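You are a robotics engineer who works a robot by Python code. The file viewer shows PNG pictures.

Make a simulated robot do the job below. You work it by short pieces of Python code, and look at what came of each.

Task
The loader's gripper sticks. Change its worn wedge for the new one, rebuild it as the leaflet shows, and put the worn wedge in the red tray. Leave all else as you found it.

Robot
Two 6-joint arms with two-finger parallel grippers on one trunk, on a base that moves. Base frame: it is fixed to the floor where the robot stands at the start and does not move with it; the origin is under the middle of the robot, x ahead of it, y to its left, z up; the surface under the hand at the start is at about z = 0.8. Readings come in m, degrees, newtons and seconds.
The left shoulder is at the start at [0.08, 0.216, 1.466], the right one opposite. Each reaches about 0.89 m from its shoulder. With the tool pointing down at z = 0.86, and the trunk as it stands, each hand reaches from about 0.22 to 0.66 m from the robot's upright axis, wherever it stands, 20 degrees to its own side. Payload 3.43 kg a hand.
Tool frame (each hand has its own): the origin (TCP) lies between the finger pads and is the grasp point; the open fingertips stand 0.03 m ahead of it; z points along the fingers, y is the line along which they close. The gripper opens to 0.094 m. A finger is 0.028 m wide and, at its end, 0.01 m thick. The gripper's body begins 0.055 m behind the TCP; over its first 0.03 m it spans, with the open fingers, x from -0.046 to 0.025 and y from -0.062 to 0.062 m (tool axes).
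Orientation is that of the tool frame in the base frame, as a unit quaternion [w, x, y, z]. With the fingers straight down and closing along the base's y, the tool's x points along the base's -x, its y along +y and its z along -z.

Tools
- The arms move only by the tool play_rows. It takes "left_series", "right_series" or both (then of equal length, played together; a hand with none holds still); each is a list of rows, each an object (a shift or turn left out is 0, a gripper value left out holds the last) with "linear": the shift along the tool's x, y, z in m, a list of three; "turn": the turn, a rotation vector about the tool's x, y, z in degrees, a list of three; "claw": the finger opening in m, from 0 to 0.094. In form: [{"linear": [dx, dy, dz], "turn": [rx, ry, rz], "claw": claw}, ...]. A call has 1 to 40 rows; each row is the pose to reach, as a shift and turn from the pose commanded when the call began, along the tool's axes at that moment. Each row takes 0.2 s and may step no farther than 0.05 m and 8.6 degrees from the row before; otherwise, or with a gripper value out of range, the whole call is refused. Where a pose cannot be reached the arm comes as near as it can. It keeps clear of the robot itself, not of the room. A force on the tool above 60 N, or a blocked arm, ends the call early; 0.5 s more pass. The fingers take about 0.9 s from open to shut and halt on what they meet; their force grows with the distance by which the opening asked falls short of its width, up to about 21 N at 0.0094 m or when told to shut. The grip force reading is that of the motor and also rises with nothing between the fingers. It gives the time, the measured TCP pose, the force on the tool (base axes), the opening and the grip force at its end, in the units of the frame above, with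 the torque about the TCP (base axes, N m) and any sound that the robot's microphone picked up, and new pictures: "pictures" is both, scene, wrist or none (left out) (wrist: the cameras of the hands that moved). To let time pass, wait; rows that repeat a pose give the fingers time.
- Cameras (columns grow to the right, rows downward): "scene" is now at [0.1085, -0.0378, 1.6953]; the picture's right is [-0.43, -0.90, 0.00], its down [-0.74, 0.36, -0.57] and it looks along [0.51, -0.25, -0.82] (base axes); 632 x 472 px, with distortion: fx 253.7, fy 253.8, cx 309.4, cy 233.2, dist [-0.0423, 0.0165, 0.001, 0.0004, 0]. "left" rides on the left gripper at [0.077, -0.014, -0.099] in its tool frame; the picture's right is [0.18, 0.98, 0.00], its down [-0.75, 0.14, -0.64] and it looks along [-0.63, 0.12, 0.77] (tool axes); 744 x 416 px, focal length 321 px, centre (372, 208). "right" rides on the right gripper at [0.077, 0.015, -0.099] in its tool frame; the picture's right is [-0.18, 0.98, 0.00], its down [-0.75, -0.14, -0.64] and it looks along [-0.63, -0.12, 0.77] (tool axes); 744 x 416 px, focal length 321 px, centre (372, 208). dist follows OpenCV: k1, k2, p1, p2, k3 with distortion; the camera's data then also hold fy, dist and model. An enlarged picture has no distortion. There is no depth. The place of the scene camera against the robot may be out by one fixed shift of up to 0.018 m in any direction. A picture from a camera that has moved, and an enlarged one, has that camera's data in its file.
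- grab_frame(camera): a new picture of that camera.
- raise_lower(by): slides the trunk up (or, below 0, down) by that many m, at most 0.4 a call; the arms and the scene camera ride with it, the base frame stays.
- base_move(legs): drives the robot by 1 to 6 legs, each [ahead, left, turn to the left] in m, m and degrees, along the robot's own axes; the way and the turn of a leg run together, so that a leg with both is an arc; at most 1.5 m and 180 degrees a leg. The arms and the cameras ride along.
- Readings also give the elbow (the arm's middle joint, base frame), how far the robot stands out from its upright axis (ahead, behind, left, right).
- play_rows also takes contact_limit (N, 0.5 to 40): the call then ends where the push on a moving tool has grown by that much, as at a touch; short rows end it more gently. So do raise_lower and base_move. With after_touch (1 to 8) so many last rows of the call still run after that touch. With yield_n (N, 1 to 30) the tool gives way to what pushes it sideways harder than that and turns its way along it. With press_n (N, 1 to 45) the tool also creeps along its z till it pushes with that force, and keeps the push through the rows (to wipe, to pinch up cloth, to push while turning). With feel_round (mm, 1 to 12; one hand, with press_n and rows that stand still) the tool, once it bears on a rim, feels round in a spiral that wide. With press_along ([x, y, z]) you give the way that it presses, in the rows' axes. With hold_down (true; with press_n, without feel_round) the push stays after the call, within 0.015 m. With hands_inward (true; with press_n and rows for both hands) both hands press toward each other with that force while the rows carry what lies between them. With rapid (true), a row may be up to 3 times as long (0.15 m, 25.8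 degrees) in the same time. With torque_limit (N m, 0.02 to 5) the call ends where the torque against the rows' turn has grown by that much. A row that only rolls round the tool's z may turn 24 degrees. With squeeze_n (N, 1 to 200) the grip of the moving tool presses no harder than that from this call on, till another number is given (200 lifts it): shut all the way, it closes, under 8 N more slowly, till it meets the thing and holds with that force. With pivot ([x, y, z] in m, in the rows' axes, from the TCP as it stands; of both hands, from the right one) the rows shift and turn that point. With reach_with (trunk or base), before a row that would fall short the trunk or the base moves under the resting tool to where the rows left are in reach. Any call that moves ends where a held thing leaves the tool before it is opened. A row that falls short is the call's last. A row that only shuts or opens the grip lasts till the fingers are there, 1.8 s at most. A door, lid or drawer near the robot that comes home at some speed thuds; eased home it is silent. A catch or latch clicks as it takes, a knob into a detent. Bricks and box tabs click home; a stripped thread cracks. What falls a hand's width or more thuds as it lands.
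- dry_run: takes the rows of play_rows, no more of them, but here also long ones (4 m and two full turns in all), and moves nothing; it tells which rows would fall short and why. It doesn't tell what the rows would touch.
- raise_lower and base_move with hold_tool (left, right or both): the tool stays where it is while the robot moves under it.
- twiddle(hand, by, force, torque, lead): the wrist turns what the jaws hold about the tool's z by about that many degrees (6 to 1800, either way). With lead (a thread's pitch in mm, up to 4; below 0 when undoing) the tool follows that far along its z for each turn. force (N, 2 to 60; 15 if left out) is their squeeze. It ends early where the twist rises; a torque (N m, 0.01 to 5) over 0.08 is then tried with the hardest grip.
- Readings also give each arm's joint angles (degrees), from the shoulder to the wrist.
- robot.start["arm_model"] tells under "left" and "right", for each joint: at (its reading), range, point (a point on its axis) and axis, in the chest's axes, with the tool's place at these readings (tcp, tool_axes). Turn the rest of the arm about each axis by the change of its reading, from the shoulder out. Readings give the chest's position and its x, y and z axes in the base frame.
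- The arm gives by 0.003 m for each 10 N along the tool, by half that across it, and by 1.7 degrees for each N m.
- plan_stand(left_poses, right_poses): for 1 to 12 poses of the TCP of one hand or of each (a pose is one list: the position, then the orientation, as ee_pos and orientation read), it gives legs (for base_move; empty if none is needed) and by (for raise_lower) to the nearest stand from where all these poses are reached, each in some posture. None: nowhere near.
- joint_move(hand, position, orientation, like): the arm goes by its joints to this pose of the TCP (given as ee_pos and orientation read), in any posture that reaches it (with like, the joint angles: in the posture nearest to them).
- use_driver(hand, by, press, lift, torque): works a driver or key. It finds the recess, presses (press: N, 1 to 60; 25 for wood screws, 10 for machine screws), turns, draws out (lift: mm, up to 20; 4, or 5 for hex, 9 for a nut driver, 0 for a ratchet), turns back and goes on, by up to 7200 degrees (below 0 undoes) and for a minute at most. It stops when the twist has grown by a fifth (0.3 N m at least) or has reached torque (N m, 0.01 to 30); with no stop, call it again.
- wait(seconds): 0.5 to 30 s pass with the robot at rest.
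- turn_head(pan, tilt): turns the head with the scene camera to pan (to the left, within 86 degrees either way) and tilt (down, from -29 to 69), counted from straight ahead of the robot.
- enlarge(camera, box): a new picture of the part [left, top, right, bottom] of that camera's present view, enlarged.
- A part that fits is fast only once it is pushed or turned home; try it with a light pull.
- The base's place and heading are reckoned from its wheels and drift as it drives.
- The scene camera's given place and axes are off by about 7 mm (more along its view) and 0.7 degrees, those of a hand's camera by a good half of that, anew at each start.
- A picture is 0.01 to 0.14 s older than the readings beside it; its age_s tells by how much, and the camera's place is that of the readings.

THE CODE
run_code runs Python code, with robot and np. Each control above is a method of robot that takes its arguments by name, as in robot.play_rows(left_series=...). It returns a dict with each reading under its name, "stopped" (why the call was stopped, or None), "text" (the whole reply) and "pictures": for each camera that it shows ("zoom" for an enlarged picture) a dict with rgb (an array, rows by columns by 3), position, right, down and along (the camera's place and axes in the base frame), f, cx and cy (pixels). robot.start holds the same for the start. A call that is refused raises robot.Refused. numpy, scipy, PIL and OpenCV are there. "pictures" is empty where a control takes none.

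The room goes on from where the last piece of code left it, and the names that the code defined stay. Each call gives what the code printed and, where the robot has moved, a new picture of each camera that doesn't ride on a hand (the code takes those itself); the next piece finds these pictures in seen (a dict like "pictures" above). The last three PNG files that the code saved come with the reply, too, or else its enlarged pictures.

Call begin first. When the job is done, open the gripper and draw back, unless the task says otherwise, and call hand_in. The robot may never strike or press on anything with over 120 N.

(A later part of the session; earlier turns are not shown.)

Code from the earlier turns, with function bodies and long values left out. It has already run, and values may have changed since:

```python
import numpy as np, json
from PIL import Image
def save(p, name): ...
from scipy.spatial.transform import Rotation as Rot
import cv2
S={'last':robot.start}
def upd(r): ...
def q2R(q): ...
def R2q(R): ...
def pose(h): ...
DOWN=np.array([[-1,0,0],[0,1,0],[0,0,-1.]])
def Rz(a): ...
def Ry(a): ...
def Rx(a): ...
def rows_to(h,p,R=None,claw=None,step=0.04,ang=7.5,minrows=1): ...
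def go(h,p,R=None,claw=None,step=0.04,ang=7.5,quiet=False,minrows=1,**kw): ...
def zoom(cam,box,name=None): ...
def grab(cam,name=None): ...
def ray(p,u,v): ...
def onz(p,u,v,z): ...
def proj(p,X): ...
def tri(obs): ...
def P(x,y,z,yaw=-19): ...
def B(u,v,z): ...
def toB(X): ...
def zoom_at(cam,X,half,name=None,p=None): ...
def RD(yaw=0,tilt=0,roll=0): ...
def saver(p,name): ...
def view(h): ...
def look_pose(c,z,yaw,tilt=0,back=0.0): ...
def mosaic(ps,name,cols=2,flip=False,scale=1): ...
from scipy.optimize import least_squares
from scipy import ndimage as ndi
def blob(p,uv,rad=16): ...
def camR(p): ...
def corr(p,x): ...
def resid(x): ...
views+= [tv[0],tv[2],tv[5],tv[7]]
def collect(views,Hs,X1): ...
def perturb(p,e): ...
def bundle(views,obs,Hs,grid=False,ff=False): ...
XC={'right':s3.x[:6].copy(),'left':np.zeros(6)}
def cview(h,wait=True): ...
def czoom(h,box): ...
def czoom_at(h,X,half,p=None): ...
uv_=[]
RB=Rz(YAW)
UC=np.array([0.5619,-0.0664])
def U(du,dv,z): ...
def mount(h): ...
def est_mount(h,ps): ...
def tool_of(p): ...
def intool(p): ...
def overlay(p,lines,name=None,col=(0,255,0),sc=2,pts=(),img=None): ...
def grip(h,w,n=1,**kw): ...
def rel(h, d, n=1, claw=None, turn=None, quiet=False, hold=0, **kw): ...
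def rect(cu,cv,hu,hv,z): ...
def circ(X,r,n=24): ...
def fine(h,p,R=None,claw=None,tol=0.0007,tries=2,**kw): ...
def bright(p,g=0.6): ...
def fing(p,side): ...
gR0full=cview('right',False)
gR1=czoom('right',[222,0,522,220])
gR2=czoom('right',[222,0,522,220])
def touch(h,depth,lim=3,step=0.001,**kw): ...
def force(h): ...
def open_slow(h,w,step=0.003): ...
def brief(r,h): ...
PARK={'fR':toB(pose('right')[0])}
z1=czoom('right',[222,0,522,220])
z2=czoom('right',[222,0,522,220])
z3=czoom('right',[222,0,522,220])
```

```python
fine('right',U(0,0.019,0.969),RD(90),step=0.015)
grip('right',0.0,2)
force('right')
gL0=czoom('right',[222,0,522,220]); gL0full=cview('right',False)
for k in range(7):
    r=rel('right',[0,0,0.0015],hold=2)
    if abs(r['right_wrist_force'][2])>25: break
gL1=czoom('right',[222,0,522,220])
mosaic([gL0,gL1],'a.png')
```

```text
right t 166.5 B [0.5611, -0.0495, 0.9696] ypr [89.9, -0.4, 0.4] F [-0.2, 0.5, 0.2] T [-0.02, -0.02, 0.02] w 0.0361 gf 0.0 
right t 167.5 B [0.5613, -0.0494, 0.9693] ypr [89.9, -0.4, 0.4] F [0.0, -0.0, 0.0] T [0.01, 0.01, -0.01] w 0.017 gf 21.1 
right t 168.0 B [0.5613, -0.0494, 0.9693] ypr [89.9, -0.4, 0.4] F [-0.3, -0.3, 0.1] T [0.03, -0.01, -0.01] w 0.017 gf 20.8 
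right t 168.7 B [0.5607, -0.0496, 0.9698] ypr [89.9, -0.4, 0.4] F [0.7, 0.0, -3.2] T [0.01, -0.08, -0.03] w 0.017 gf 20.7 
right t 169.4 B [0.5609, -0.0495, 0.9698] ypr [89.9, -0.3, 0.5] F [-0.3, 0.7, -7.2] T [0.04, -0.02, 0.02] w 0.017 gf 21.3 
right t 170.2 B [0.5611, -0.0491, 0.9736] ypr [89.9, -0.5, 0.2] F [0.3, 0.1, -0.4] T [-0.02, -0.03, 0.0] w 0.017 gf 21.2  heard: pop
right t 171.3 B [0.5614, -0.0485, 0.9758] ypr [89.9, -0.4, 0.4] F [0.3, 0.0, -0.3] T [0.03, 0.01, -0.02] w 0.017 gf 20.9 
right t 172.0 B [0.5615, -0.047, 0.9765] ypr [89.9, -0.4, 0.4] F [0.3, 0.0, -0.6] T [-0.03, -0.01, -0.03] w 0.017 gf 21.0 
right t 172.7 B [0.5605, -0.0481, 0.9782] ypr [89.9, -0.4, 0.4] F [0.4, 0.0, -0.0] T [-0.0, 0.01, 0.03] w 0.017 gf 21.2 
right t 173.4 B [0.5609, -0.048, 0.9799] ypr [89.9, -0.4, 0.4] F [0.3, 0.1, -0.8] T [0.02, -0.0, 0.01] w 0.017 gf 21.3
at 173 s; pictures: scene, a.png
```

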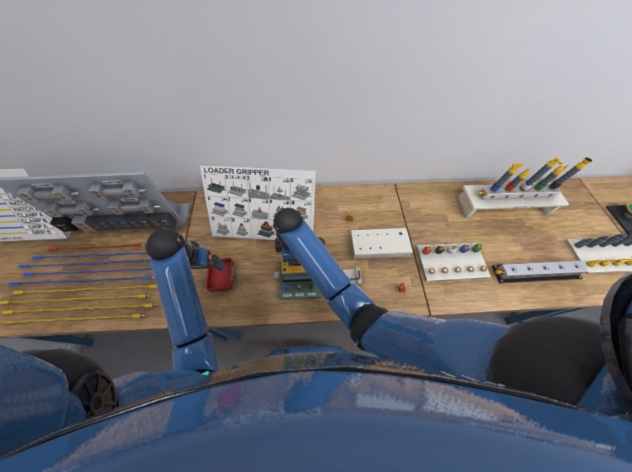

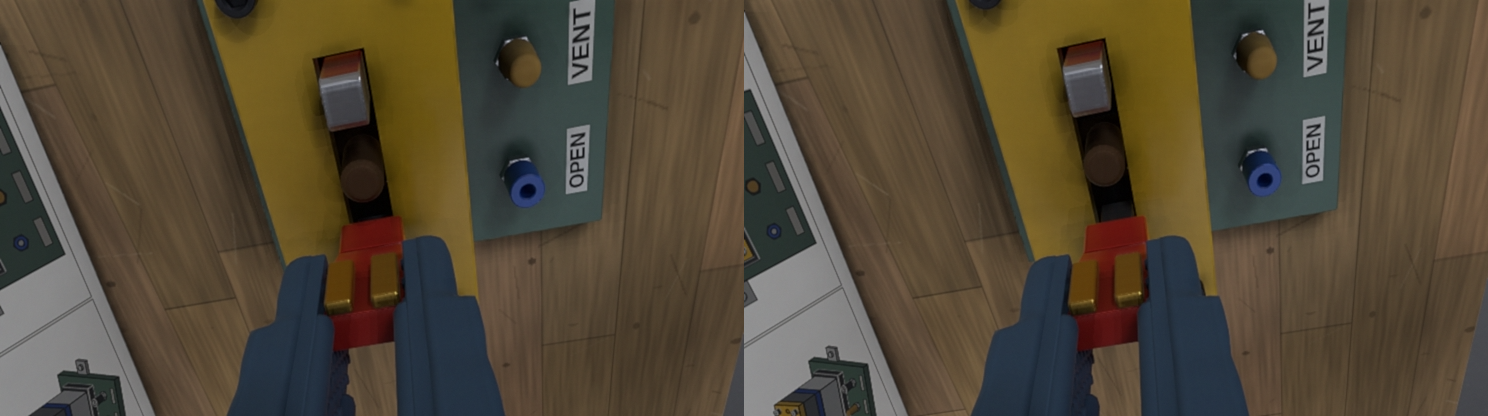

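```python
rel('right',[0,0,0.012],n=3); upd(robot.wait(seconds=0.5))
gL2=czoom('right',[222,0,522,220])
rel('right',[0,0,0.025],n=3); upd(robot.wait(seconds=0.5))
gL3=czoom('right',[222,0,522,220])
go('right',B(0.49,-0.37,1.005),RD(90),step=0.03,quiet=True)
fine('right',B(0.48,-0.375,0.875),RD(90)@Rx(0)@Ry(0),step=0.025)
touch('right',0.014,3)
force('right')
PARK['fL']=toB(pose('right')[0])
z0=czoom('right',[222,0,522,220])
mosaic([gL2,gL3,z0],'a.png')
```

```text
right t 174.3 B [0.5607, -0.0492, 0.9925] ypr [89.9, -0.4, 0.4] F [-0.2, 0.5, -0.3] T [0.02, -0.0, 0.02] w 0.017 gf 20.9 
right t 175.9 B [0.5605, -0.0481, 1.0169] ypr [89.9, -0.4, 0.4] F [0.3, 0.3, 0.2] T [0.01, -0.03, 0.04] w 0.017 gf 20.9 
right t 182.1 B [0.481, -0.3741, 0.8763] ypr [90.0, 0.1, 0.2] F [-0.8, -0.3, -1.2] T [-0.02, 0.0, -0.04] w 0.0169 gf 21.4 
right t 185.0 B [0.481, -0.3752, 0.8658] ypr [90.0, 0.0, 0.2] F [-0.0, -0.2, 1.4] T [0.03, 0.0, -0.01] w 0.0169 gf 21.2 STOP stopped in row 12 (right hand): the force on the tool changed by as much as was asked; the commanded pose now 
right t 185.5 B [0.481, -0.3752, 0.8658] ypr [90.0, 0.0, 0.2] F [-0.5, 0.5, 0.8] T [0.04, 0.0, 0.0] w 0.0169 gf 21.3
at 185 s; pictures: scene, a.png
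```

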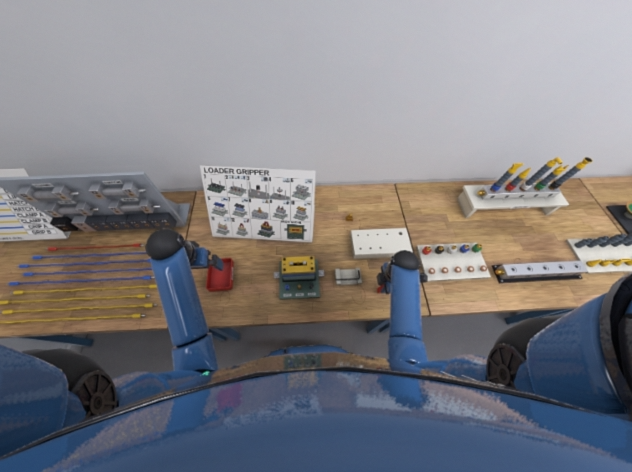

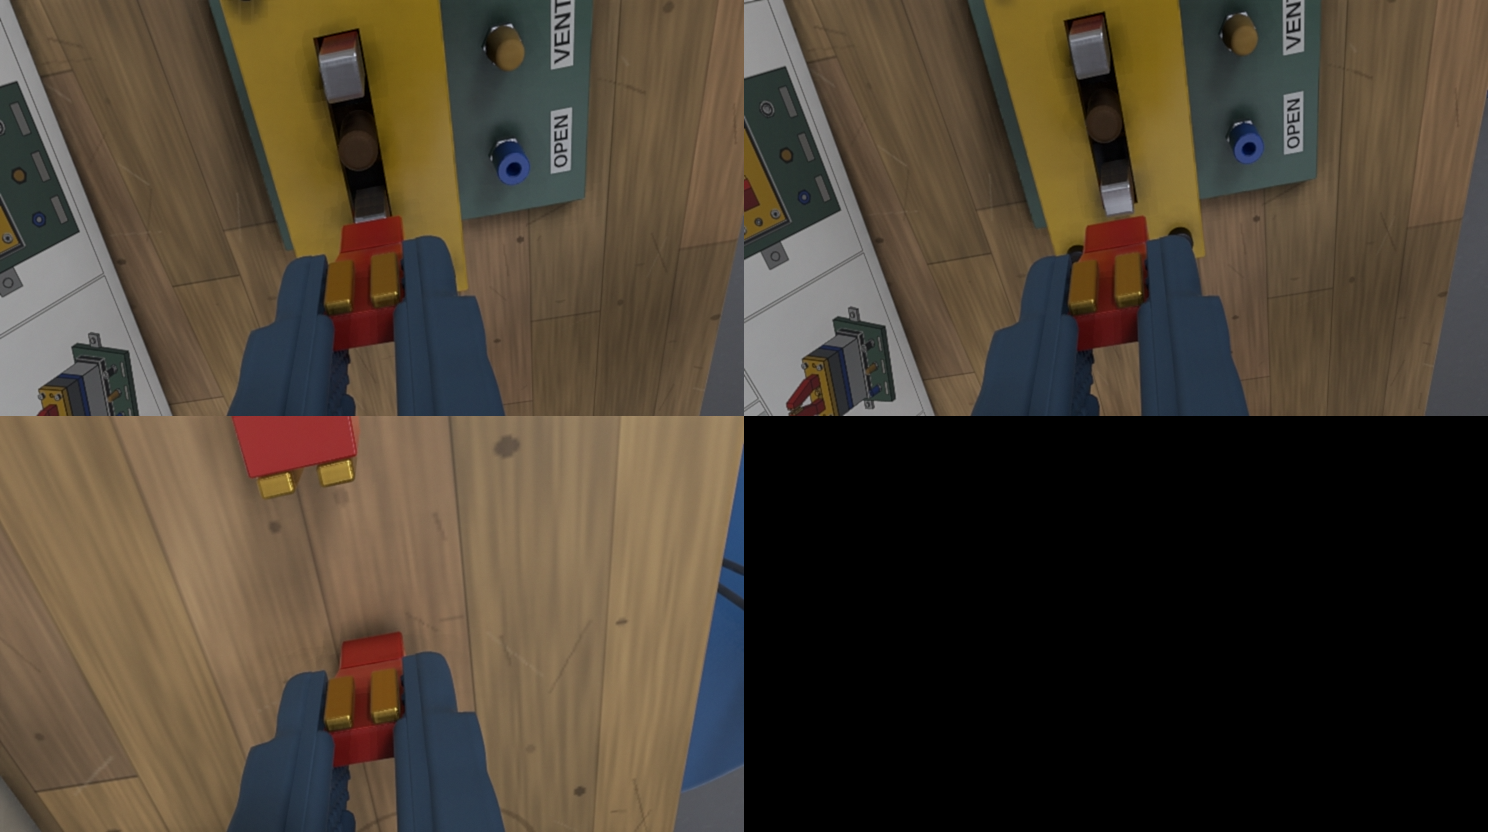

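```python
open_slow('right',0.036)
rel('right',[0,0,0.06],n=6)
go('right',B(0.50,-0.33,0.99),RD(60),claw=0.094,quiet=True)
ref=[];refz=[]
for (du,dv,z,yaw,tilt) in [(0,0.02,0.975,90,0),(-0.005,0,0.975,0,0),(-0.03,0,0.96,0,35),(0,-0.02,0.975,-80,0)]:
    r=go('right',U(du,dv,z),RD(yaw,tilt))
    v=cview('right'); ref.append(v); refz.append(czoom_at('right',U(0,0,0.905),170,v))
mosaic(refz,'a.png')
```

```text
right t 187.5 B [0.4807, -0.3751, 0.8659] ypr [90.0, 0.0, 0.2] F [-0.0, -0.2, 0.0] T [-0.0, -0.02, 0.01] w 0.036 gf 0.1 
right t 189.1 B [0.4821, -0.3737, 0.9253] ypr [90.0, 0.0, 0.2] F [0.2, -0.2, 0.3] T [-0.02, 0.0, -0.01] w 0.036 gf 0.1 
right t 192.7 B [0.5626, -0.0458, 0.9771] ypr [90.0, 0.1, -0.1] F [-0.6, 0.6, -0.3] T [-0.01, -0.03, 0.02] w 0.0936 gf 0.0 
right t 196.1 B [0.5582, -0.0671, 0.9725] ypr [-0.2, -0.1, -0.1] F [-0.0, 0.1, 0.7] T [0.04, 0.0, 0.0] w 0.0936 gf 0.0 
right t 198.1 B [0.5318, -0.066, 0.9585] ypr [-0.4, -34.8, 0.5] F [0.8, -0.4, 1.0] T [-0.04, -0.01, 0.0] w 0.0936 gf 0.1 
right t 201.5 B [0.5624, -0.0874, 0.9756] ypr [-79.9, -0.4, 0.1] F [-0.8, -0.1, -0.5] T [0.02, 0.02, 0.0] w 0.0936 gf 0.1
at 202 s; pictures: scene, a.png
```

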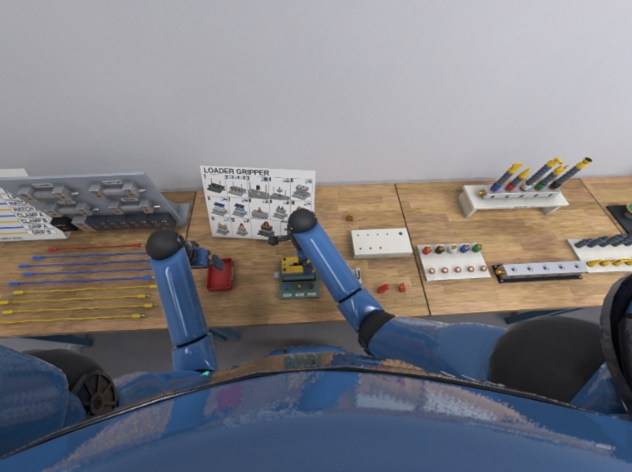

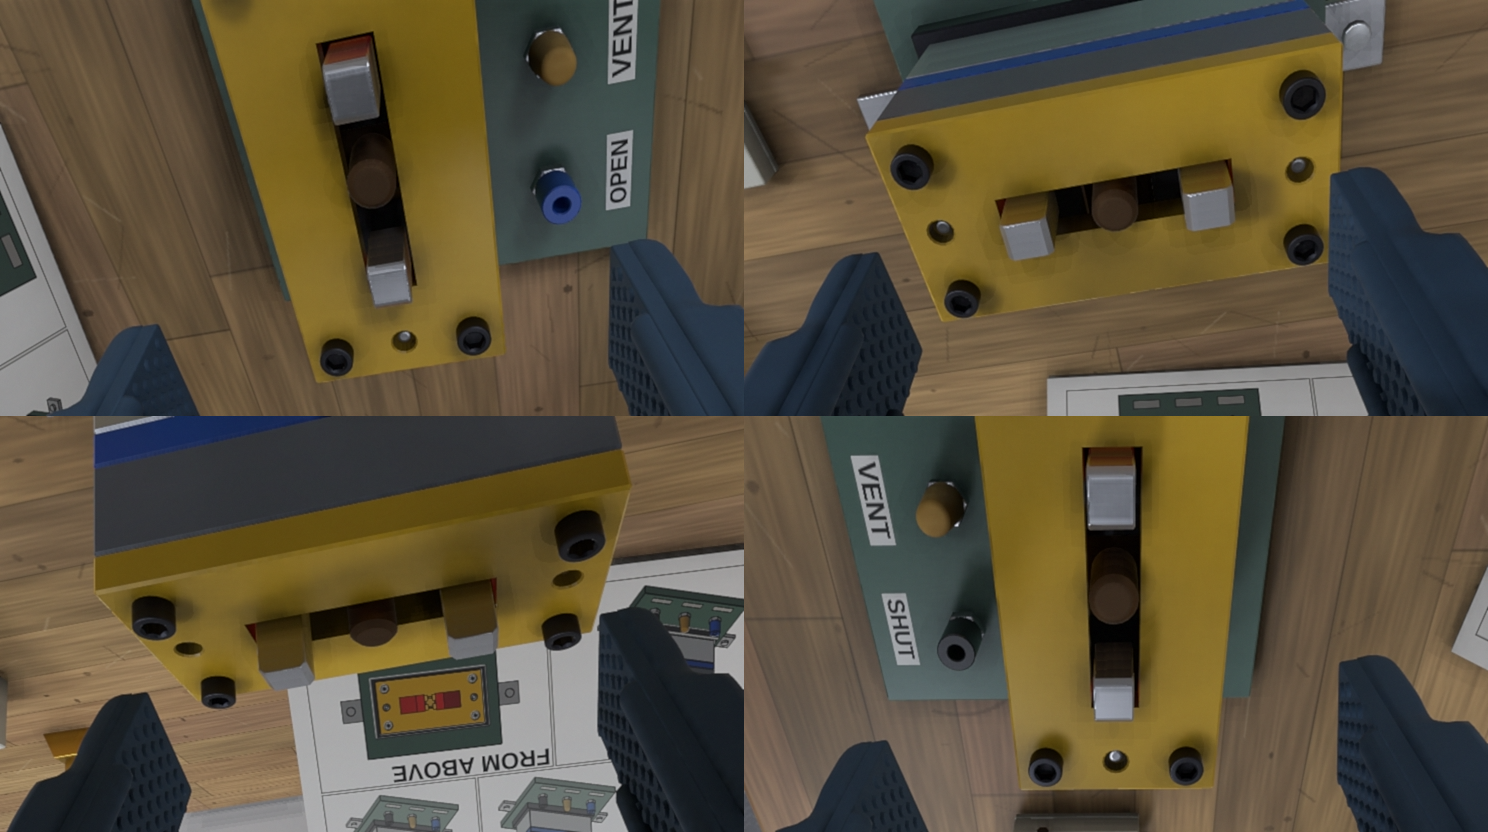

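```python
def multi(ps,F,sig=0.0005,px=1.0,show=True):
    names=list(F); n=len(ps)
    X0=[tri([(ps[i],u,v) for i,u,v in F[k]])[0] for k in names]
    def res(x):
        E=x[:3*n].reshape(-1,3); X=x[3*n:].reshape(-1,3); out=[(E/sig).ravel()]
        for j,k in enumerate(names):
            for i,u,v in F[k]: out.append((proj(ps[i],X[j]-E[i])-[u+.5,v+.5])/px)
        return np.concatenate(out)
    s=least_squares(res,np.concatenate([np.zeros(3*n)]+X0),x_scale=0.001,loss='soft_l1',f_scale=1.5)
    E=s.x[:3*n].reshape(-1,3); X=dict(zip(names,s.x[3*n:].reshape(-1,3)))
    if show:
        print('E',np.round(E*1000,2).tolist(),'rms',np.round(np.std(s.fun[3*n:]),2))
        for k in names: print(k,np.round((toB(X[k])-[UC[0],UC[1],0])*1000,1))
    return X,E
def mos(pts):
    return [(int(y//416)*2+int(x//744),x%744,y%416) for x,y in pts]
F={'slotFR':[(373,32),(996,200),(246,625)],'slotFL':[(416,285),(1231,158),(496,578),(1082,448)],'postR':[(353,92),(1028,240),(292,678),(1114,701)],'postL':[(390,284),(1208,209),(472,645),(1111,502)],
'stem':[(373,187),(1115,210),(373,633),(1114,602)],'sFR':[(911,169),(153,626),(1045,769)],'sFL':[(473,338),(1304,97),(580,544)],'sBR':[(961,300),(218,700),(1186,768)],'sBL':[(337,359),(1304,246),(562,640)],
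'dR':[(940,231),(188,649),(1115,761)],'dL':[(404,341),(1299,169),(568,578)],'cFR':[(866,133),(96,592),(1020,789)],'cFL':[(506,356),(1341,42),(630,485)],'cBR':[(943,321),(1213,788)]}
X,E=multi(refz,{k:mos(v) for k,v in F.items()})
def onplane(p,u,v,axis,val):
    o,d=ray(p,u+.5,v+.5); o=toB(o); d=toB(d); return o+d*(val-o[axis])/d[axis]
uf=toB(X['cFL'])[0]
for pt in [(95,558-416),(621,449-416),(95,465-416),(95,435-416)]: print(onplane(refz[2],*pt,0,uf))
```

```text
E [[0.05, 0.3, -0.12], [0.36, -0.18, -0.25], [-0.52, -0.13, 0.11], [0.06, 0.03, 0.26]] rms 0.85
slotFR [ -6.5 -30.7 903.2]
slotFL [ -6.7  31.1 903.3]
postR [-6.000e-01 -2.230e+01  9.164e+02]
postL [-5.000e-01  2.330e+01  9.161e+02]
stem [-4.000e-01  1.000e-01  9.084e+02]
sFR [-20.5 -48.  908. ]
sFL [-20.1  48.3 907.5]
sBR [ 19.5 -48.  908.1]
sBL [ 19.5  48.  908.2]
dR [-5.000e-01 -4.820e+01  9.031e+02]
dL [-1.000e-01  4.840e+01  9.026e+02]
cFR [-29.3 -57.4 902.9]
cFL [-29.2  57.9 902.7]
cBR [ 28.6 -57.8 903. ]
[ 0.53265502 -0.12331333  0.89423041]
[ 0.53265502 -0.00848271  0.89395272]
[ 0.53265502 -0.12324304  0.86895163]
[ 0.53265502 -0.12321906  0.86032954]
at 202 s; pictures: none, as the robot has not moved
```

```python
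UC=np.array([0.56155,-0.0663])
go('right',B(0.55,-0.33,0.99),RD(0),quiet=True)
lv=[]
cl=np.array([0.53,0.085])
for z,yaw,tilt,back in [(0.99,0,0,0.03),(0.90,0,0,0.0),(0.96,-45,0,0.02),(0.98,-90,0,0.02),(0.92,-90,0,0.0),(0.98,-140,0,0.02),(0.97,-60,20,0.05),(0.95,0,25,0.05),(0.99,50,0,0.03),(1.0,90,0,0.03),(1.01,130,0,0.03),(0.99,60,-10,0.0),(1.03,10,5,0.05),(0.93,0,-10,-0.01)]:
    P_,R_=look_pose(cl,z,yaw,tilt,back)
    r=go('left',P_,R_,quiet=True)
    if 'reach' in r['text'] or r['stopped']: brief(r,'left')
    lv.append(view('left'))
mosaic(lv,'a.png',cols=4,scale=0.5)
est_mount('left',lv)
```

```text
[[ 1.839e-01  9.829e-01  3.000e-04]
 [-7.539e-01  1.413e-01 -6.416e-01]
 [-6.307e-01  1.178e-01  7.670e-01]] [ 0.0771 -0.0139 -0.0996] [0.0008 0.0006 0.0011]
at 236 s; pictures: scene, a.png
```

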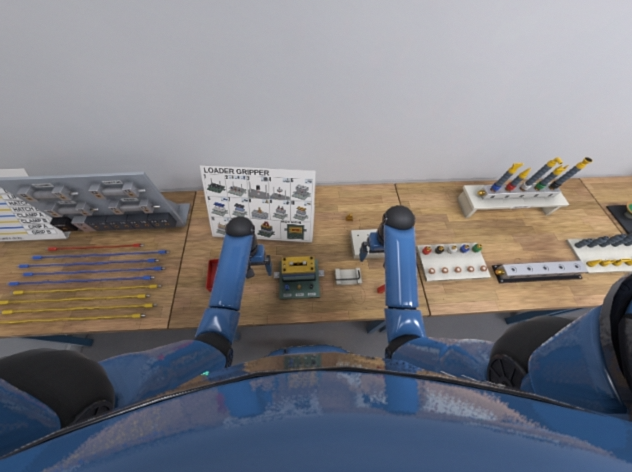

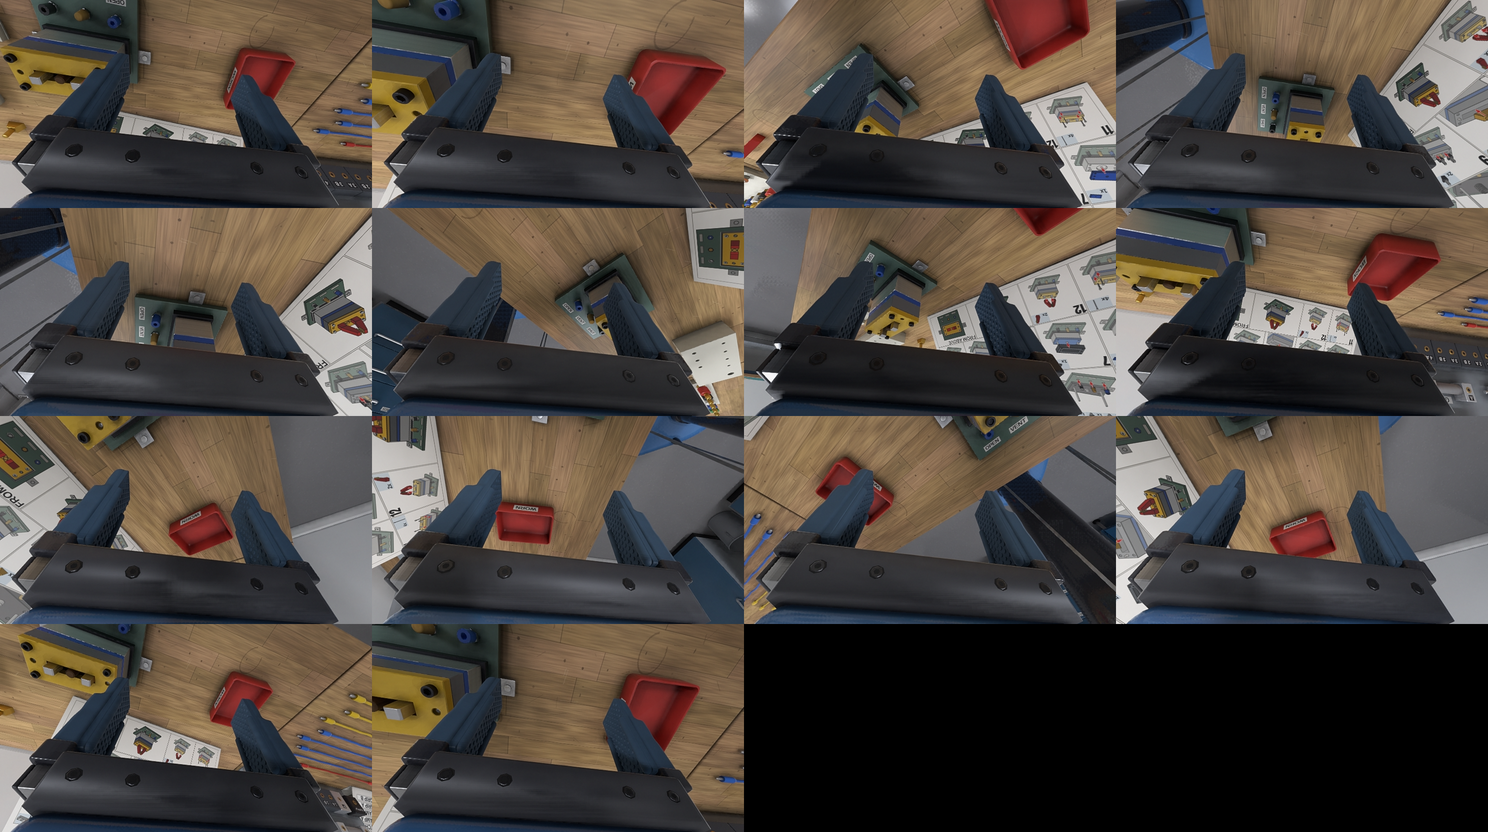

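```python
def projN(p,X):
    d=X-p['position']; z=d@p['along']
    return np.stack([p['cx']+p['f']*(d@p['right'])/z, p['cy']+p['f']*(d@p['down'])/z],-1)
def rectify(p,ur,vr,z,res=0.0004):
    # top view: rows run to -u, columns to -v
    us=np.arange(ur[1],ur[0],-res); vs=np.arange(vr[1],vr[0],-res)
    UU,VV=np.meshgrid(us,vs,indexing='ij')
    X=np.stack([UU,VV,np.full_like(UU,z)],-1)@RB.T
    uv=projN(p,X)-0.5
    im=cv2.remap(np.ascontiguousarray(p['rgb']).astype('uint8'),uv[...,0].astype('f4'),uv[...,1].astype('f4'),cv2.INTER_CUBIC)
    return im,X
def woodmask(im):
    f=im.astype(float)+1; return (f[...,0]>f[...,1]*1.08)&(f[...,1]>f[...,2]*1.08)&(f[...,0]<f[...,1]*1.6)&(f[...,1]<f[...,2]*1.9)&(f[...,0]>35)
def hp(im):
    g=np.log(im.astype('f4').mean(2)+5); return cv2.GaussianBlur(g,(0,0),1.2)-cv2.GaussianBlur(g,(0,0),8)
def subpix(M):
    y,x=np.unravel_index(M.argmax(),M.shape)
    if y in(0,M.shape[0]-1) or x in(0,M.shape[1]-1): return None,0
    W=M[y-1:y+2,x-1:x+2].astype(float)
    g=np.array([W[1,2]-W[1,0],W[2,1]-W[0,1]])/2
    Hh=np.array([[W[1,2]+W[1,0]-2*W[1,1],(W[2,2]+W[0,0]-W[0,2]-W[2,0])/4],[0,W[2,1]+W[0,1]-2*W[1,1]]]);Hh[1,0]=Hh[0,1]
    d=-np.linalg.solve(Hh,g)
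    if np.abs(d).max()>1.5: return None,0
    return np.array([x,y])+d,M[y,x]
def tracks(views,X1,ur,vr,refs,srch=22):
    R=[rectify(corr(v,X1),ur,vr,0.8) for v in views]; G=[hp(r[0]) for r in R]; Mk=[ndi.binary_erosion(ndi.binary_closing(woodmask(r[0]),iterations=2),iterations=20) for r in R]
    pts=[];obs=[]
    for k in refs:
        c=cv2.goodFeaturesToTrack(G[k],20,0.05,25,mask=Mk[k].astype('uint8'),blockSize=9)
        for x,y in c[:,0].astype(int):
            h=14; s=h+srch
            if min(x,y)<s or y+s>=G[k].shape[0] or x+s>=G[k].shape[1]: continue
            T=G[k][y-h:y+h+1,x-h:x+h+1]; o=[]
            for i in range(len(views)):
                if not Mk[i][y,x]: continue
                d,sc_=subpix(cv2.matchTemplate(G[i][y-s:y+s+1,x-s:x+s+1],T,cv2.TM_CCOEFF_NORMED))
                if d is None or sc_<0.8: continue
                d=d-srch; Xw=R[k][1][y,x]+RB@np.array([-d[1],-d[0],0])*0.0004
                o.append((i,len(pts),proj(corr(views[i],X1),Xw)))
            if len(o)>=5: obs+=o; pts.append(R[k][1][y,x])
    return pts,obs
def bundle2(views,pts,obs):
    n=len(views); m=len(pts); I=np.array([o[0] for o in obs]);J=np.array([o[1] for o in obs]);C=np.array([o[2] for o in obs])
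    def res(x):
        H=np.c_[x[6:6+2*m].reshape(-1,2),np.full(m,0.8)]; E=x[6+2*m:].reshape(-1,6); out=np.zeros((len(obs),2))
        for i,v in enumerate(views):
            k=I==i; out[k]=(projN(perturb(corr(v,x),E[i]),H[J[k]])-C[k])/0.25
        return np.concatenate([out.ravel(),(E[:,:3]/0.0005).ravel(),(E[:,3:]/np.radians(0.03)).ravel(),x[:3]/0.004,x[3:6]/np.radians(0.5)])
    s=least_squares(res,np.concatenate([np.zeros(6),np.array(pts)[:,:2].ravel(),np.zeros(6*n)]),loss='cauchy',f_scale=2,x_scale=0.001)
    sd=np.sqrt(np.diag(np.linalg.pinv(s.jac.T@s.jac))); E=s.x[6+2*m:].reshape(-1,6)
    print(m,len(obs),np.bincount(I),'t',np.round(s.x[:3]*1000,2),np.round(sd[:3]*1000,2),'r',np.round(np.degrees(s.x[3:6]),3),np.round(np.degrees(sd[3:6]),3),'medpix',np.median(np.abs(s.fun[:2*len(obs)]))*.25,'E',np.round(E[:,:3].std(0)*1000,2),np.round(np.degrees(E[:,3:].std(0)),3))
    return s.x[:6]
xl=np.zeros(6)
for it in range(2):
    pts,ob=tracks(lv,xl,(0.40,0.70),(0.0,0.20),[0,3,9],srch=22 if it==0 else 8)
    xl=bundle2(lv,pts,ob)
XC['left']=xl
grip('left',0.02,2); upd(robot.wait(seconds=0.5))
z=czoom('left',[242,100,502,290]); w_=S['last']['left_gripper_width']/2+0.0007
L=[[[-0.0135,s*w_,0.002],[-0.0135,s*w_,0.0287],[0.0135,s*w_,0.0287],[0.0135,s*w_,0.002]] for s in (1,-1)]
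overlay(intool(z),L,'a.png',pts=[[0,0,0],[0,0,0.03]])
```

```text
52 580 [44 35 41 43 43 42 29 32 46 46 49 47 43 40] t [-0.08  0.2   5.58] [0.4  0.63 1.48] r [0.099 0.345 0.019] [0.038 0.118 0.127] medpix 0.018381505258133757 E [0.54 0.59 0.49] [0.005 0.008 0.014]
59 624 [48 37 42 49 48 44 33 35 45 51 51 49 48 44] t [-0.06  0.2   5.42] [0.37 0.65 1.54] r [0.089 0.336 0.037] [0.032 0.108 0.113] medpix 0.01841466016598048 E [0.54 0.59 0.51] [0.005 0.016 0.014]
left t 237.5 B [0.5411, 0.0847, 0.9325] ypr [0.2, 10.0, 0.0] F [-0.0, -0.2, 0.3] T [0.01, 0.03, 0.02] w 0.0202 gf 0.0
at 238 s; pictures: scene, a.png
```

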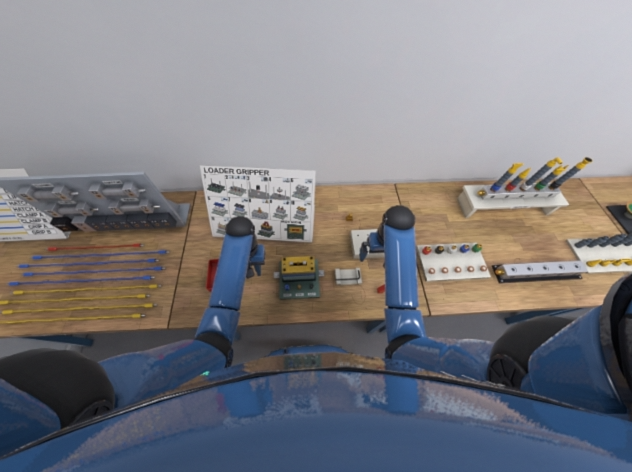

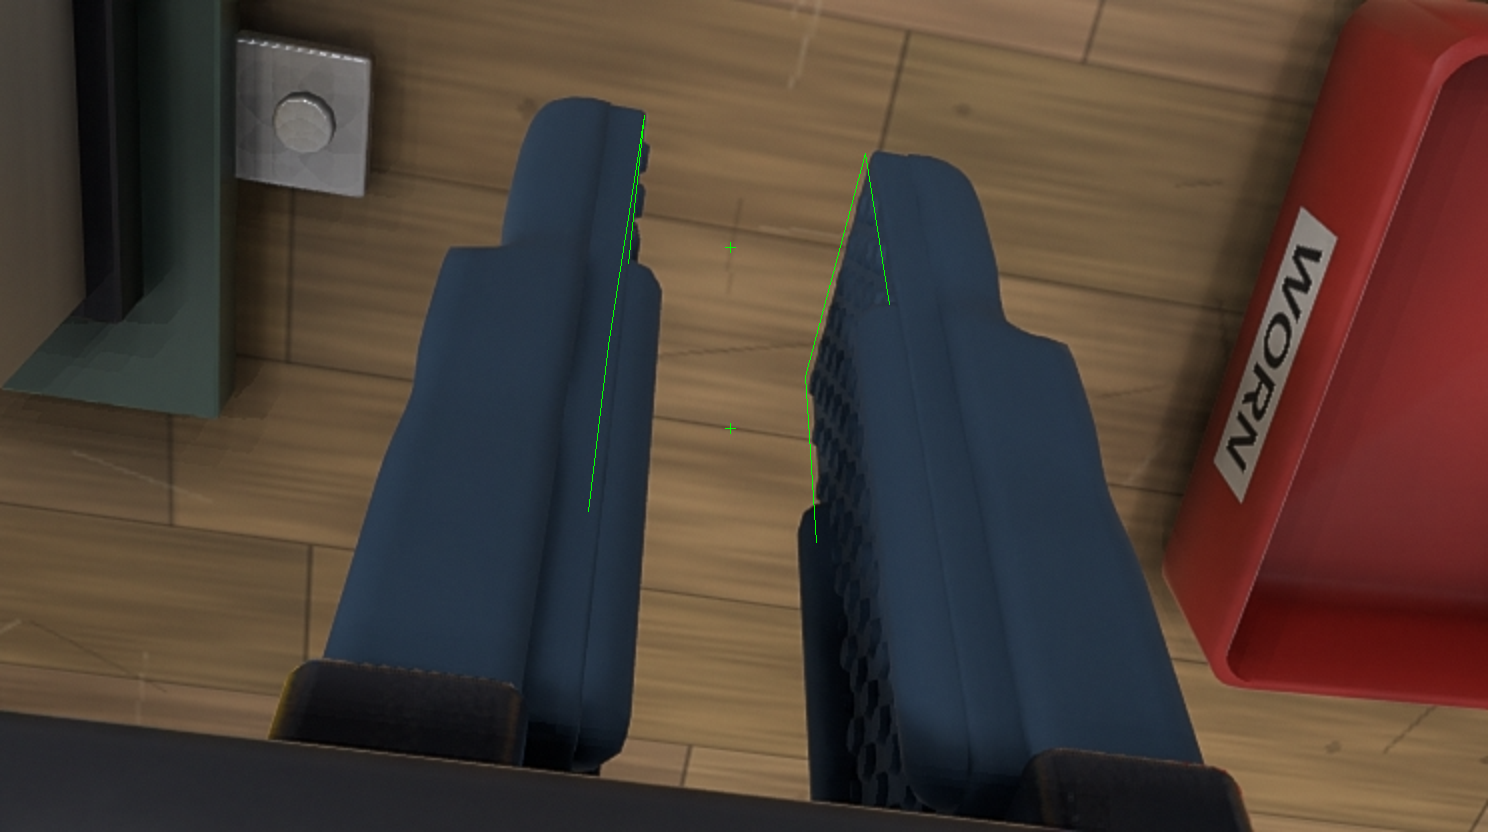

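```python
UR=(0.385,0.86); VR=(-0.52,0.30); RES=0.0004
def prep(p):
    im,X=rectify(p,UR,VR,0.8,RES)
    dist=np.linalg.norm(X-p['position'],axis=-1); cosv=(p['position'][2]-0.8)/dist
    front=((X-p['position'])@p['along'])>0.05
    m=cv2.morphologyEx(woodmask(im).astype('uint8'),cv2.MORPH_CLOSE,np.ones((5,5),'uint8'))
    m=cv2.erode(m,np.ones((41,41),'uint8'),borderValue=0)>0
    m&=front&(cosv>0.55)&(dist<0.45)
    return hp(im),m,X,dist
def bad_zone(Xb):
    u,v=Xb[0],Xb[1]
    return (0.455<u<0.635 and -0.175<v<0.045) or u<0.405
def match(G,m,feats,srch):
    out=[]; h=14; s=h+srch
    for j,(x,y,T,Xw) in enumerate(feats):
        if not m[y,x] or min(x,y)<s or y+s>=G.shape[0] or x+s>=G.shape[1]: continue
        d,sc_=subpix(cv2.matchTemplate(G[y-s:y+s+1,x-s:x+s+1],T,cv2.TM_CCOEFF_NORMED))
        if d is None or sc_<0.8: continue
        d=d-srch; out.append((j,Xw+RB@np.array([-d[1],-d[0],0])*RES))
    return out
allv=[corr(v,XC['right']) for v in views[:18]]+uv_+ref+[gR0full,gL0full]+[corr(v,XC['left']) for v in lv]
PR=[prep(p) for p in allv]
feats=[]; taken=np.zeros(PR[0][0].shape,'uint8')
order=np.argsort([p['position'][2] for p in allv])
for k in order:
    G,m,X,dist=PR[k]
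    c=cv2.goodFeaturesToTrack(G,60,0.03,28,mask=(m&(taken==0)&(dist<0.36)).astype('uint8'),blockSize=9)
    if c is None: continue
    for x,y in c[:,0].astype(int):
        if bad_zone(toB(X[y,x])) or min(x,y)<24 or y+24>=G.shape[0] or x+24>=G.shape[1]: continue
        T=G[y-14:y+15,x-14:x+15].copy()
        gx,gy=np.gradient(T); ev=np.linalg.eigvalsh([[np.mean(gx*gx),np.mean(gx*gy)],[np.mean(gx*gy),np.mean(gy*gy)]])
        if ev[0]<0.06*ev[1]: continue
        feats.append((x,y,T,X[y,x].copy())); cv2.circle(taken,(int(x),int(y)),26,1,-1)
ob=[]
for i,(G,m,X,dist) in enumerate(PR):
    ob+=[(i,j,Xm) for j,Xm in match(G,m,feats,8)]
del PR
cnt=np.bincount([o[1] for o in ob],minlength=len(feats)); keep=np.nonzero(cnt>=3)[0]; mp={j:n for n,j in enumerate(keep)}
ob=[(i,mp[j],Xm) for i,j,Xm in ob if j in mp]; feats=[feats[j] for j in keep]
print(len(feats),len(ob),np.bincount([o[0] for o in ob]))
# linear model: true point = measured point + E_xy - slope*E_z
import scipy.sparse as sp, scipy.sparse.linalg as spl
n=len(allv); m_=len(feats); w=np.ones(len(ob))
for it in range(6):
    rows=[];cols=[];vals=[];rhs=[]
    for k,(i,j,Xm) in enumerate(ob):
        d=Xm-allv[i]['position']; ww=w[k]/0.0001
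        for a in (0,1):
            r_=len(rhs); rows+=[r_]*3; cols+=[3*n+2*j+a,3*i+a,3*i+2]; vals+=[ww,-ww,ww*d[a]/d[2]]; rhs.append(ww*Xm[a])
    for k in range(3*n): rows.append(len(rhs)); cols.append(k); vals.append(1/0.0005); rhs.append(0)
    A=sp.csr_matrix((vals,(rows,cols))); x=spl.spsolve((A.T@A).tocsc(),A.T@np.array(rhs))
    rs=(A@x-rhs)[:2*len(ob)].reshape(-1,2)/w[:,None]; e=np.linalg.norm(rs,axis=1); w=1/np.sqrt(1+(e/1.5)**2)
EV=x[:3*n].reshape(-1,3); MAP=np.c_[x[3*n:].reshape(-1,2),np.full(m_,0.8)]
print('median resid mm',np.median(e)*0.1,'outl',np.mean(e>4)); print('E std',EV.std(0)*1000,'right mean',EV[:27].mean(0)*1000,'left mean',EV[27:].mean(0)*1000)
J=np.array([o[1] for o in ob]); good=np.array([np.median(e[J==j])<1.5 for j in range(m_)]); print(good.sum())
feats=[f for f,g in zip(feats,good) if g]; MAP=MAP[good]
im=np.full((600,1000,3),255,'uint8')
for X in MAP:
    b=toB(X); cv2.circle(im,(int((0.3-b[1])*1200),int((0.86-b[0])*1200)),3,(0,0,0),-1)
Image.fromarray(im).save('a.png')
```

```text
359 2966 [ 79  77  77 100  62  96  60  69  61  72  78 110  47  49  68  98 105  49
  74  69  53  78  89  20  62  51  52  87  78  84  70  50  92  76  58  86
  78  72  77  74  79]
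median resid mm 0.17071714549316575 outl 0.31422791638570463
E std [0.56338685 0.59857679 0.83035546] right mean [-0.01776784 -0.16455571  0.1662098 ] left mean [ 0.03426654  0.31735743 -1.03216695]
147
at 238 s; pictures: a.png
```

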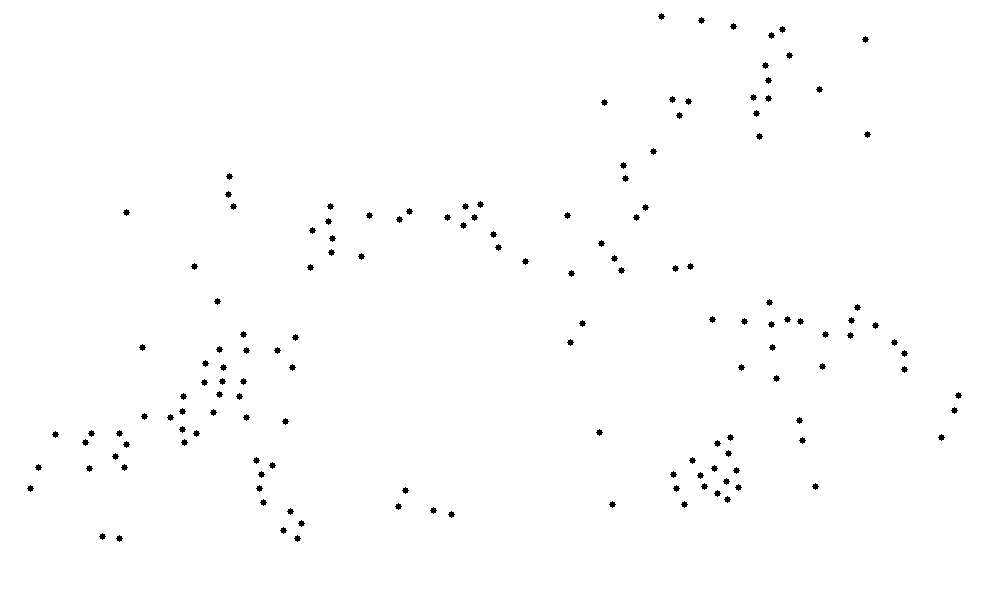

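```python
def skew(v): return np.array([[0,-v[2],v[1]],[v[2],0,-v[0]],[-v[1],v[0],0]])
def build_map(allv,feats=None,srch=8):
    PR=[prep(p) for p in allv]
    feats=[]; taken=np.zeros(PR[0][0].shape,'uint8')
    for k in np.argsort([p['position'][2] for p in allv]):
        G,m,X,dist=PR[k]
        c=cv2.goodFeaturesToTrack(G,80,0.02,20,mask=(m&(taken==0)&(dist<0.36)).astype('uint8'),blockSize=9)
        if c is None: continue
        for x,y in c[:,0].astype(int):
            if bad_zone(toB(X[y,x])) or min(x,y)<24 or y+24>=G.shape[0] or x+24>=G.shape[1]: continue
            T=G[y-14:y+15,x-14:x+15].copy()
            gx,gy=np.gradient(T); ev=np.linalg.eigvalsh([[np.mean(gx*gx),np.mean(gx*gy)],[np.mean(gx*gy),np.mean(gy*gy)]])
            if ev[0]<0.08*ev[1]: continue
            feats.append((x,y,T,X[y,x].copy())); cv2.circle(taken,(int(x),int(y)),20,1,-1)
    ob=[]
    for i,(G,m,X,dist) in enumerate(PR): ob+=[(i,j,Xm) for j,Xm in match(G,m,feats,srch)]
    cnt=np.bincount([o[1] for o in ob],minlength=len(feats)); keep=np.nonzero(cnt>=3)[0]; mp={j:n for n,j in enumerate(keep)}
    ob=[(i,mp[j],Xm) for i,j,Xm in ob if j in mp]; feats=[feats[j] for j in keep]
    n=len(allv); m_=len(feats); w=np.ones(len(ob)); N=6*n+12+2*m_
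    rows=[];cols=[];vals=[];rhs=[]
    for k,(i,j,Xm) in enumerate(ob):
        p=allv[i]; d=Xm-p['position']; Pm=(np.eye(3)-np.outer(d,[0,0,1])/d[2])[:2]; Rc=camR(p); hb=6*n+(0 if p['hand']=='right' else 6)
        Jr=-Pm@skew(d)
        for a in (0,1):
            cs=[6*n+12+2*j+a]+list(range(6*i,6*i+6))+list(range(hb,hb+6)); vs=[1]+list(-Pm[a])+list(-Jr[a])+list(-(Pm@Rc)[a])+list(-(Jr@Rc)[a])
            rows+=[len(rhs)]*len(cs); cols+=cs; vals+=vs; rhs.append(Xm[a])
    A0=sp.csr_matrix((vals,(rows,cols)),shape=(len(rhs),N)); rhs=np.array(rhs)
    pri=np.r_[np.tile([0.0005]*3+[np.radians(0.02)]*3,n),np.tile([0.001]*3+[np.radians(0.2)]*3,2),np.full(2*m_,1e6)]
    for it in range(10):
        W=sp.diags(np.repeat(w,2)/0.0001); A=W@A0
        x=spl.spsolve((A.T@A+sp.diags(1/pri**2)).tocsc(),A.T@(W@rhs))
        rs=(A0@x-rhs).reshape(-1,2); e=np.linalg.norm(rs,axis=1)/0.0001; w=1/np.sqrt(1+(e/1.0)**2)
    E=x[:6*n].reshape(-1,6); M=x[6*n:6*n+12].reshape(2,6); MAP=np.c_[x[6*n+12:].reshape(-1,2),np.full(m_,0.8)]
    J=np.array([o[1] for o in ob]); I=np.array([o[0] for o in ob]); good=np.array([np.percentile(e[J==j],70)<1.5 for j in range(m_)])
    print(m_,len(ob),'median mm',np.median(e)*.1,'outl',np.mean(e>4),'good',good.sum(),'E',np.round(E[:,:3].std(0)*1000,2),np.round(np.degrees(E[:,3:].std(0)),3))
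    print('mount',np.round(M[:,:3]*1000,2).tolist(),np.round(np.degrees(M[:,3:]),3).tolist())
    print(np.round([np.median(e[I==i])*.1 for i in range(n)],2))
    return [f for f,g in zip(feats,good) if g],MAP[good],E,M
feats,MAP,EV,M=build_map(allv)
```

```text
461 3844 median mm 0.09447021134095723 outl 0.2778355879292404 good 221 E [0.51 0.45 0.61] [0.024 0.024 0.03 ]
mount [[0.1, -0.13, 0.26], [-0.04, -0.56, 1.82]] [[-0.014, -0.019, 0.004], [0.018, -0.032, 0.026]]
[0.19 0.14 0.13 0.07 0.06 0.16 0.16 0.06 0.05 0.1  0.21 0.11 0.23 0.28
 0.07 0.09 0.09 0.07 0.12 0.16 0.09 0.23 0.1  0.11 0.15 0.1  0.06 0.09
 0.06 0.08 0.1  0.05 0.07 0.13 0.1  0.07 0.08 0.05 0.06 0.06 0.08]
at 238 s; pictures: none, as the robot has not moved
```

```python
def compose(x,m):
    R1=Rot.from_rotvec(x[3:]); return np.r_[x[:3]+R1.apply(m[:3]),(R1*Rot.from_rotvec(m[3:])).as_rotvec()]
XC0={k:v.copy() for k,v in XC.items()}
XC['right']=compose(XC['right'],M[0]); XC['left']=compose(XC['left'],M[1])
MM={'right':M[0].copy(),'left':M[1].copy()}
def locate(p,verbose=False):
    G,m,X,dist=prep(p); o=match(G,m,feats,8)
    q=dict(p); q['nloc']=len(o); q['E']=np.zeros(3)
    if len(o)<4:
        print('locate: only',len(o)); return q
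    A=[];b=[]
    for j,Xm in o:
        d=Xm-p['position']; Pm=(np.eye(3)-np.outer(d,[0,0,1])/d[2])[:2]; A.append(Pm); b.append((MAP[j]-Xm)[:2])
    A=np.array(A);b=np.array(b); w=np.ones(len(o))
    for it in range(12):
        Aw=(A*w[:,None,None]).reshape(-1,3)/0.0001; H=Aw.T@Aw+np.eye(3)/0.0006**2
        E=np.linalg.solve(H,Aw.T@(b*w[:,None]).ravel()/0.0001)
        e=np.linalg.norm(A@E-b,axis=1)/0.0001; w=1/np.sqrt(1+e**2)
    q['position']=p['position']+E; q['tcp']=p['tcp']+E; q['E']=E; q['sd']=np.sqrt(np.diag(np.linalg.inv(H)))
    if verbose or np.median(e)>2: print('locate n',len(o),'E',np.round(toB(E)*1000,2),'sd',np.round(q['sd']*1000,2),'med',round(np.median(e)*.1,2))
    if verbose==2: print(np.round([toB(np.r_[r_,0])[:2]*1000 for r_ in (A@E-b)],2).tolist())
    return q
def withpose(z,p):
    q=dict(z)
    for k in ('position','right','down','along','tcp','hand'): q[k]=p[k]
    return q
refL=[locate(corr(p,MM['right']),2 if i==0 else True) for i,p in enumerate(ref)]
refzL=[withpose(z,p) for z,p in zip(refz,refL)]
X,E=multi(refzL,{k:mos(v) for k,v in F.items()},sig=0.00015)
```

```text
locate n 43 E [-0.29  0.36 -0.11] sd [0.03 0.04 0.06] med 0.12
[[-0.01, 0.06], [-0.01, 0.14], [-0.02, -0.07], [0.09, -0.03], [0.06, 0.18], [0.11, 0.14], [0.06, 0.29], [0.17, -0.17], [0.07, -0.13], [-0.03, -0.38], [-0.0, 0.06], [0.08, -0.04], [-0.01, -0.01], [0.2, 0.2], [0.0, 0.1], [0.03, -0.1], [0.06, -0.02], [0.11, 0.28], [0.07, 0.21], [0.19, 0.11], [0.02, 0.02], [0.05, 0.01], [-0.05, -0.04], [0.09, -0.14], [-0.06, -0.07], [0.03, 0.04], [-0.07, 0.09], [0.01, 0.12], [-0.05, -0.06], [0.15, 0.26], [-0.04, -0.43], [-0.08, -0.09], [-0.06, -0.18], [-0.14, -0.05], [-0.08, -0.1], [-0.06, -0.09], [-0.1, -0.0], [-0.11, 0.08], [0.0, -0.06], [-0.12, -0.15], [-0.07, -0.1], [0.03, 0.11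], [0.01, 0.05]]
locate n 51 E [ 0.45 -0.21 -0.45] sd [0.02 0.02 0.03] med 0.08
locate n 7 E [-0.02 -0.49  0.65] sd [0.08 0.08 0.09] med 0.04
locate n 44 E [ 0.08 -0.45  0.26] sd [0.03 0.05 0.06] med 0.18
E [[0.09, 0.01, -0.0], [0.12, -0.12, 0.08], [-0.06, -0.02, -0.07], [-0.16, 0.14, -0.0]] rms 0.85
slotFR [ -6.4 -30.7 904. ]
slotFL [ -6.5  30.7 904.1]
postR [-4.000e-01 -2.240e+01  9.171e+02]
postL [-4.000e-01  2.290e+01  9.169e+02]
stem [-3.000e-01 -1.000e-01  9.092e+02]
sFR [-20.2 -48.  908.7]
sFL [-19.9  47.7 908.4]
sBR [ 19.6 -47.9 908.8]
sBL [ 19.5  47.5 909. ]
dR [-3.000e-01 -4.820e+01  9.039e+02]
dL [-1.000e-01  4.790e+01  9.035e+02]
cFR [-29.  -57.4 903.6]
cFL [-29.   57.3 903.6]
cBR [ 28.7 -57.7 903.6]
at 238 s; pictures: none, as the robot has not moved
```

```python
UC=np.array([0.5613,-0.06645])
LV={}
def lview(h,wait=True,verbose=False):
    p=locate(cview(h,wait),verbose); LV[h]=p; return p
def lzoom(h,box): return withpose(zoom(h,box),LV[h])
def lzoom_at(h,X,half):
    p=LV[h]; c=proj(p,X); H,W=p['rgb'].shape[:2]; hw=half; hh=half*H/W
    l=max(0,min(W-2*hw,c[0]-hw)); t=max(0,min(H-2*hh,c[1]-hh))
    return lzoom(h,[round(l),round(t),round(l+2*hw),round(t+2*hh)])
go('left',B(0.50,0.16,1.02),RD(0),quiet=True)
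go('right',B(0.5266,-0.26,0.95),RD(90),claw=0.022,quiet=True)
fine('right',B(0.5266,-0.240,0.875),RD(90),step=0.02)
p=lview('right',verbose=True); z=lzoom('right',[202,0,542,220]); key_ref0=z
print(toB(tool_of(p)[0]))
overlay(z,[[B(0.5266,-0.2038,0.8205),B(0.5266,-0.2955,0.8205),B(0.5593,-0.2955,0.8205)]],'a.png')
```

```text
right t 244.8 B [0.5253, -0.2387, 0.8738] ypr [90.2, 0.6, -0.0] F [-0.4, 0.4, 0.2] T [-0.02, -0.02, 0.02] w 0.0226 gf 0.1 
locate n 27 E [ 0.93  0.15 -0.06] sd [0.03 0.02 0.04] med 0.06
[ 0.52607797 -0.23992014  0.87460056]
at 245 s; pictures: scene, a.png
```

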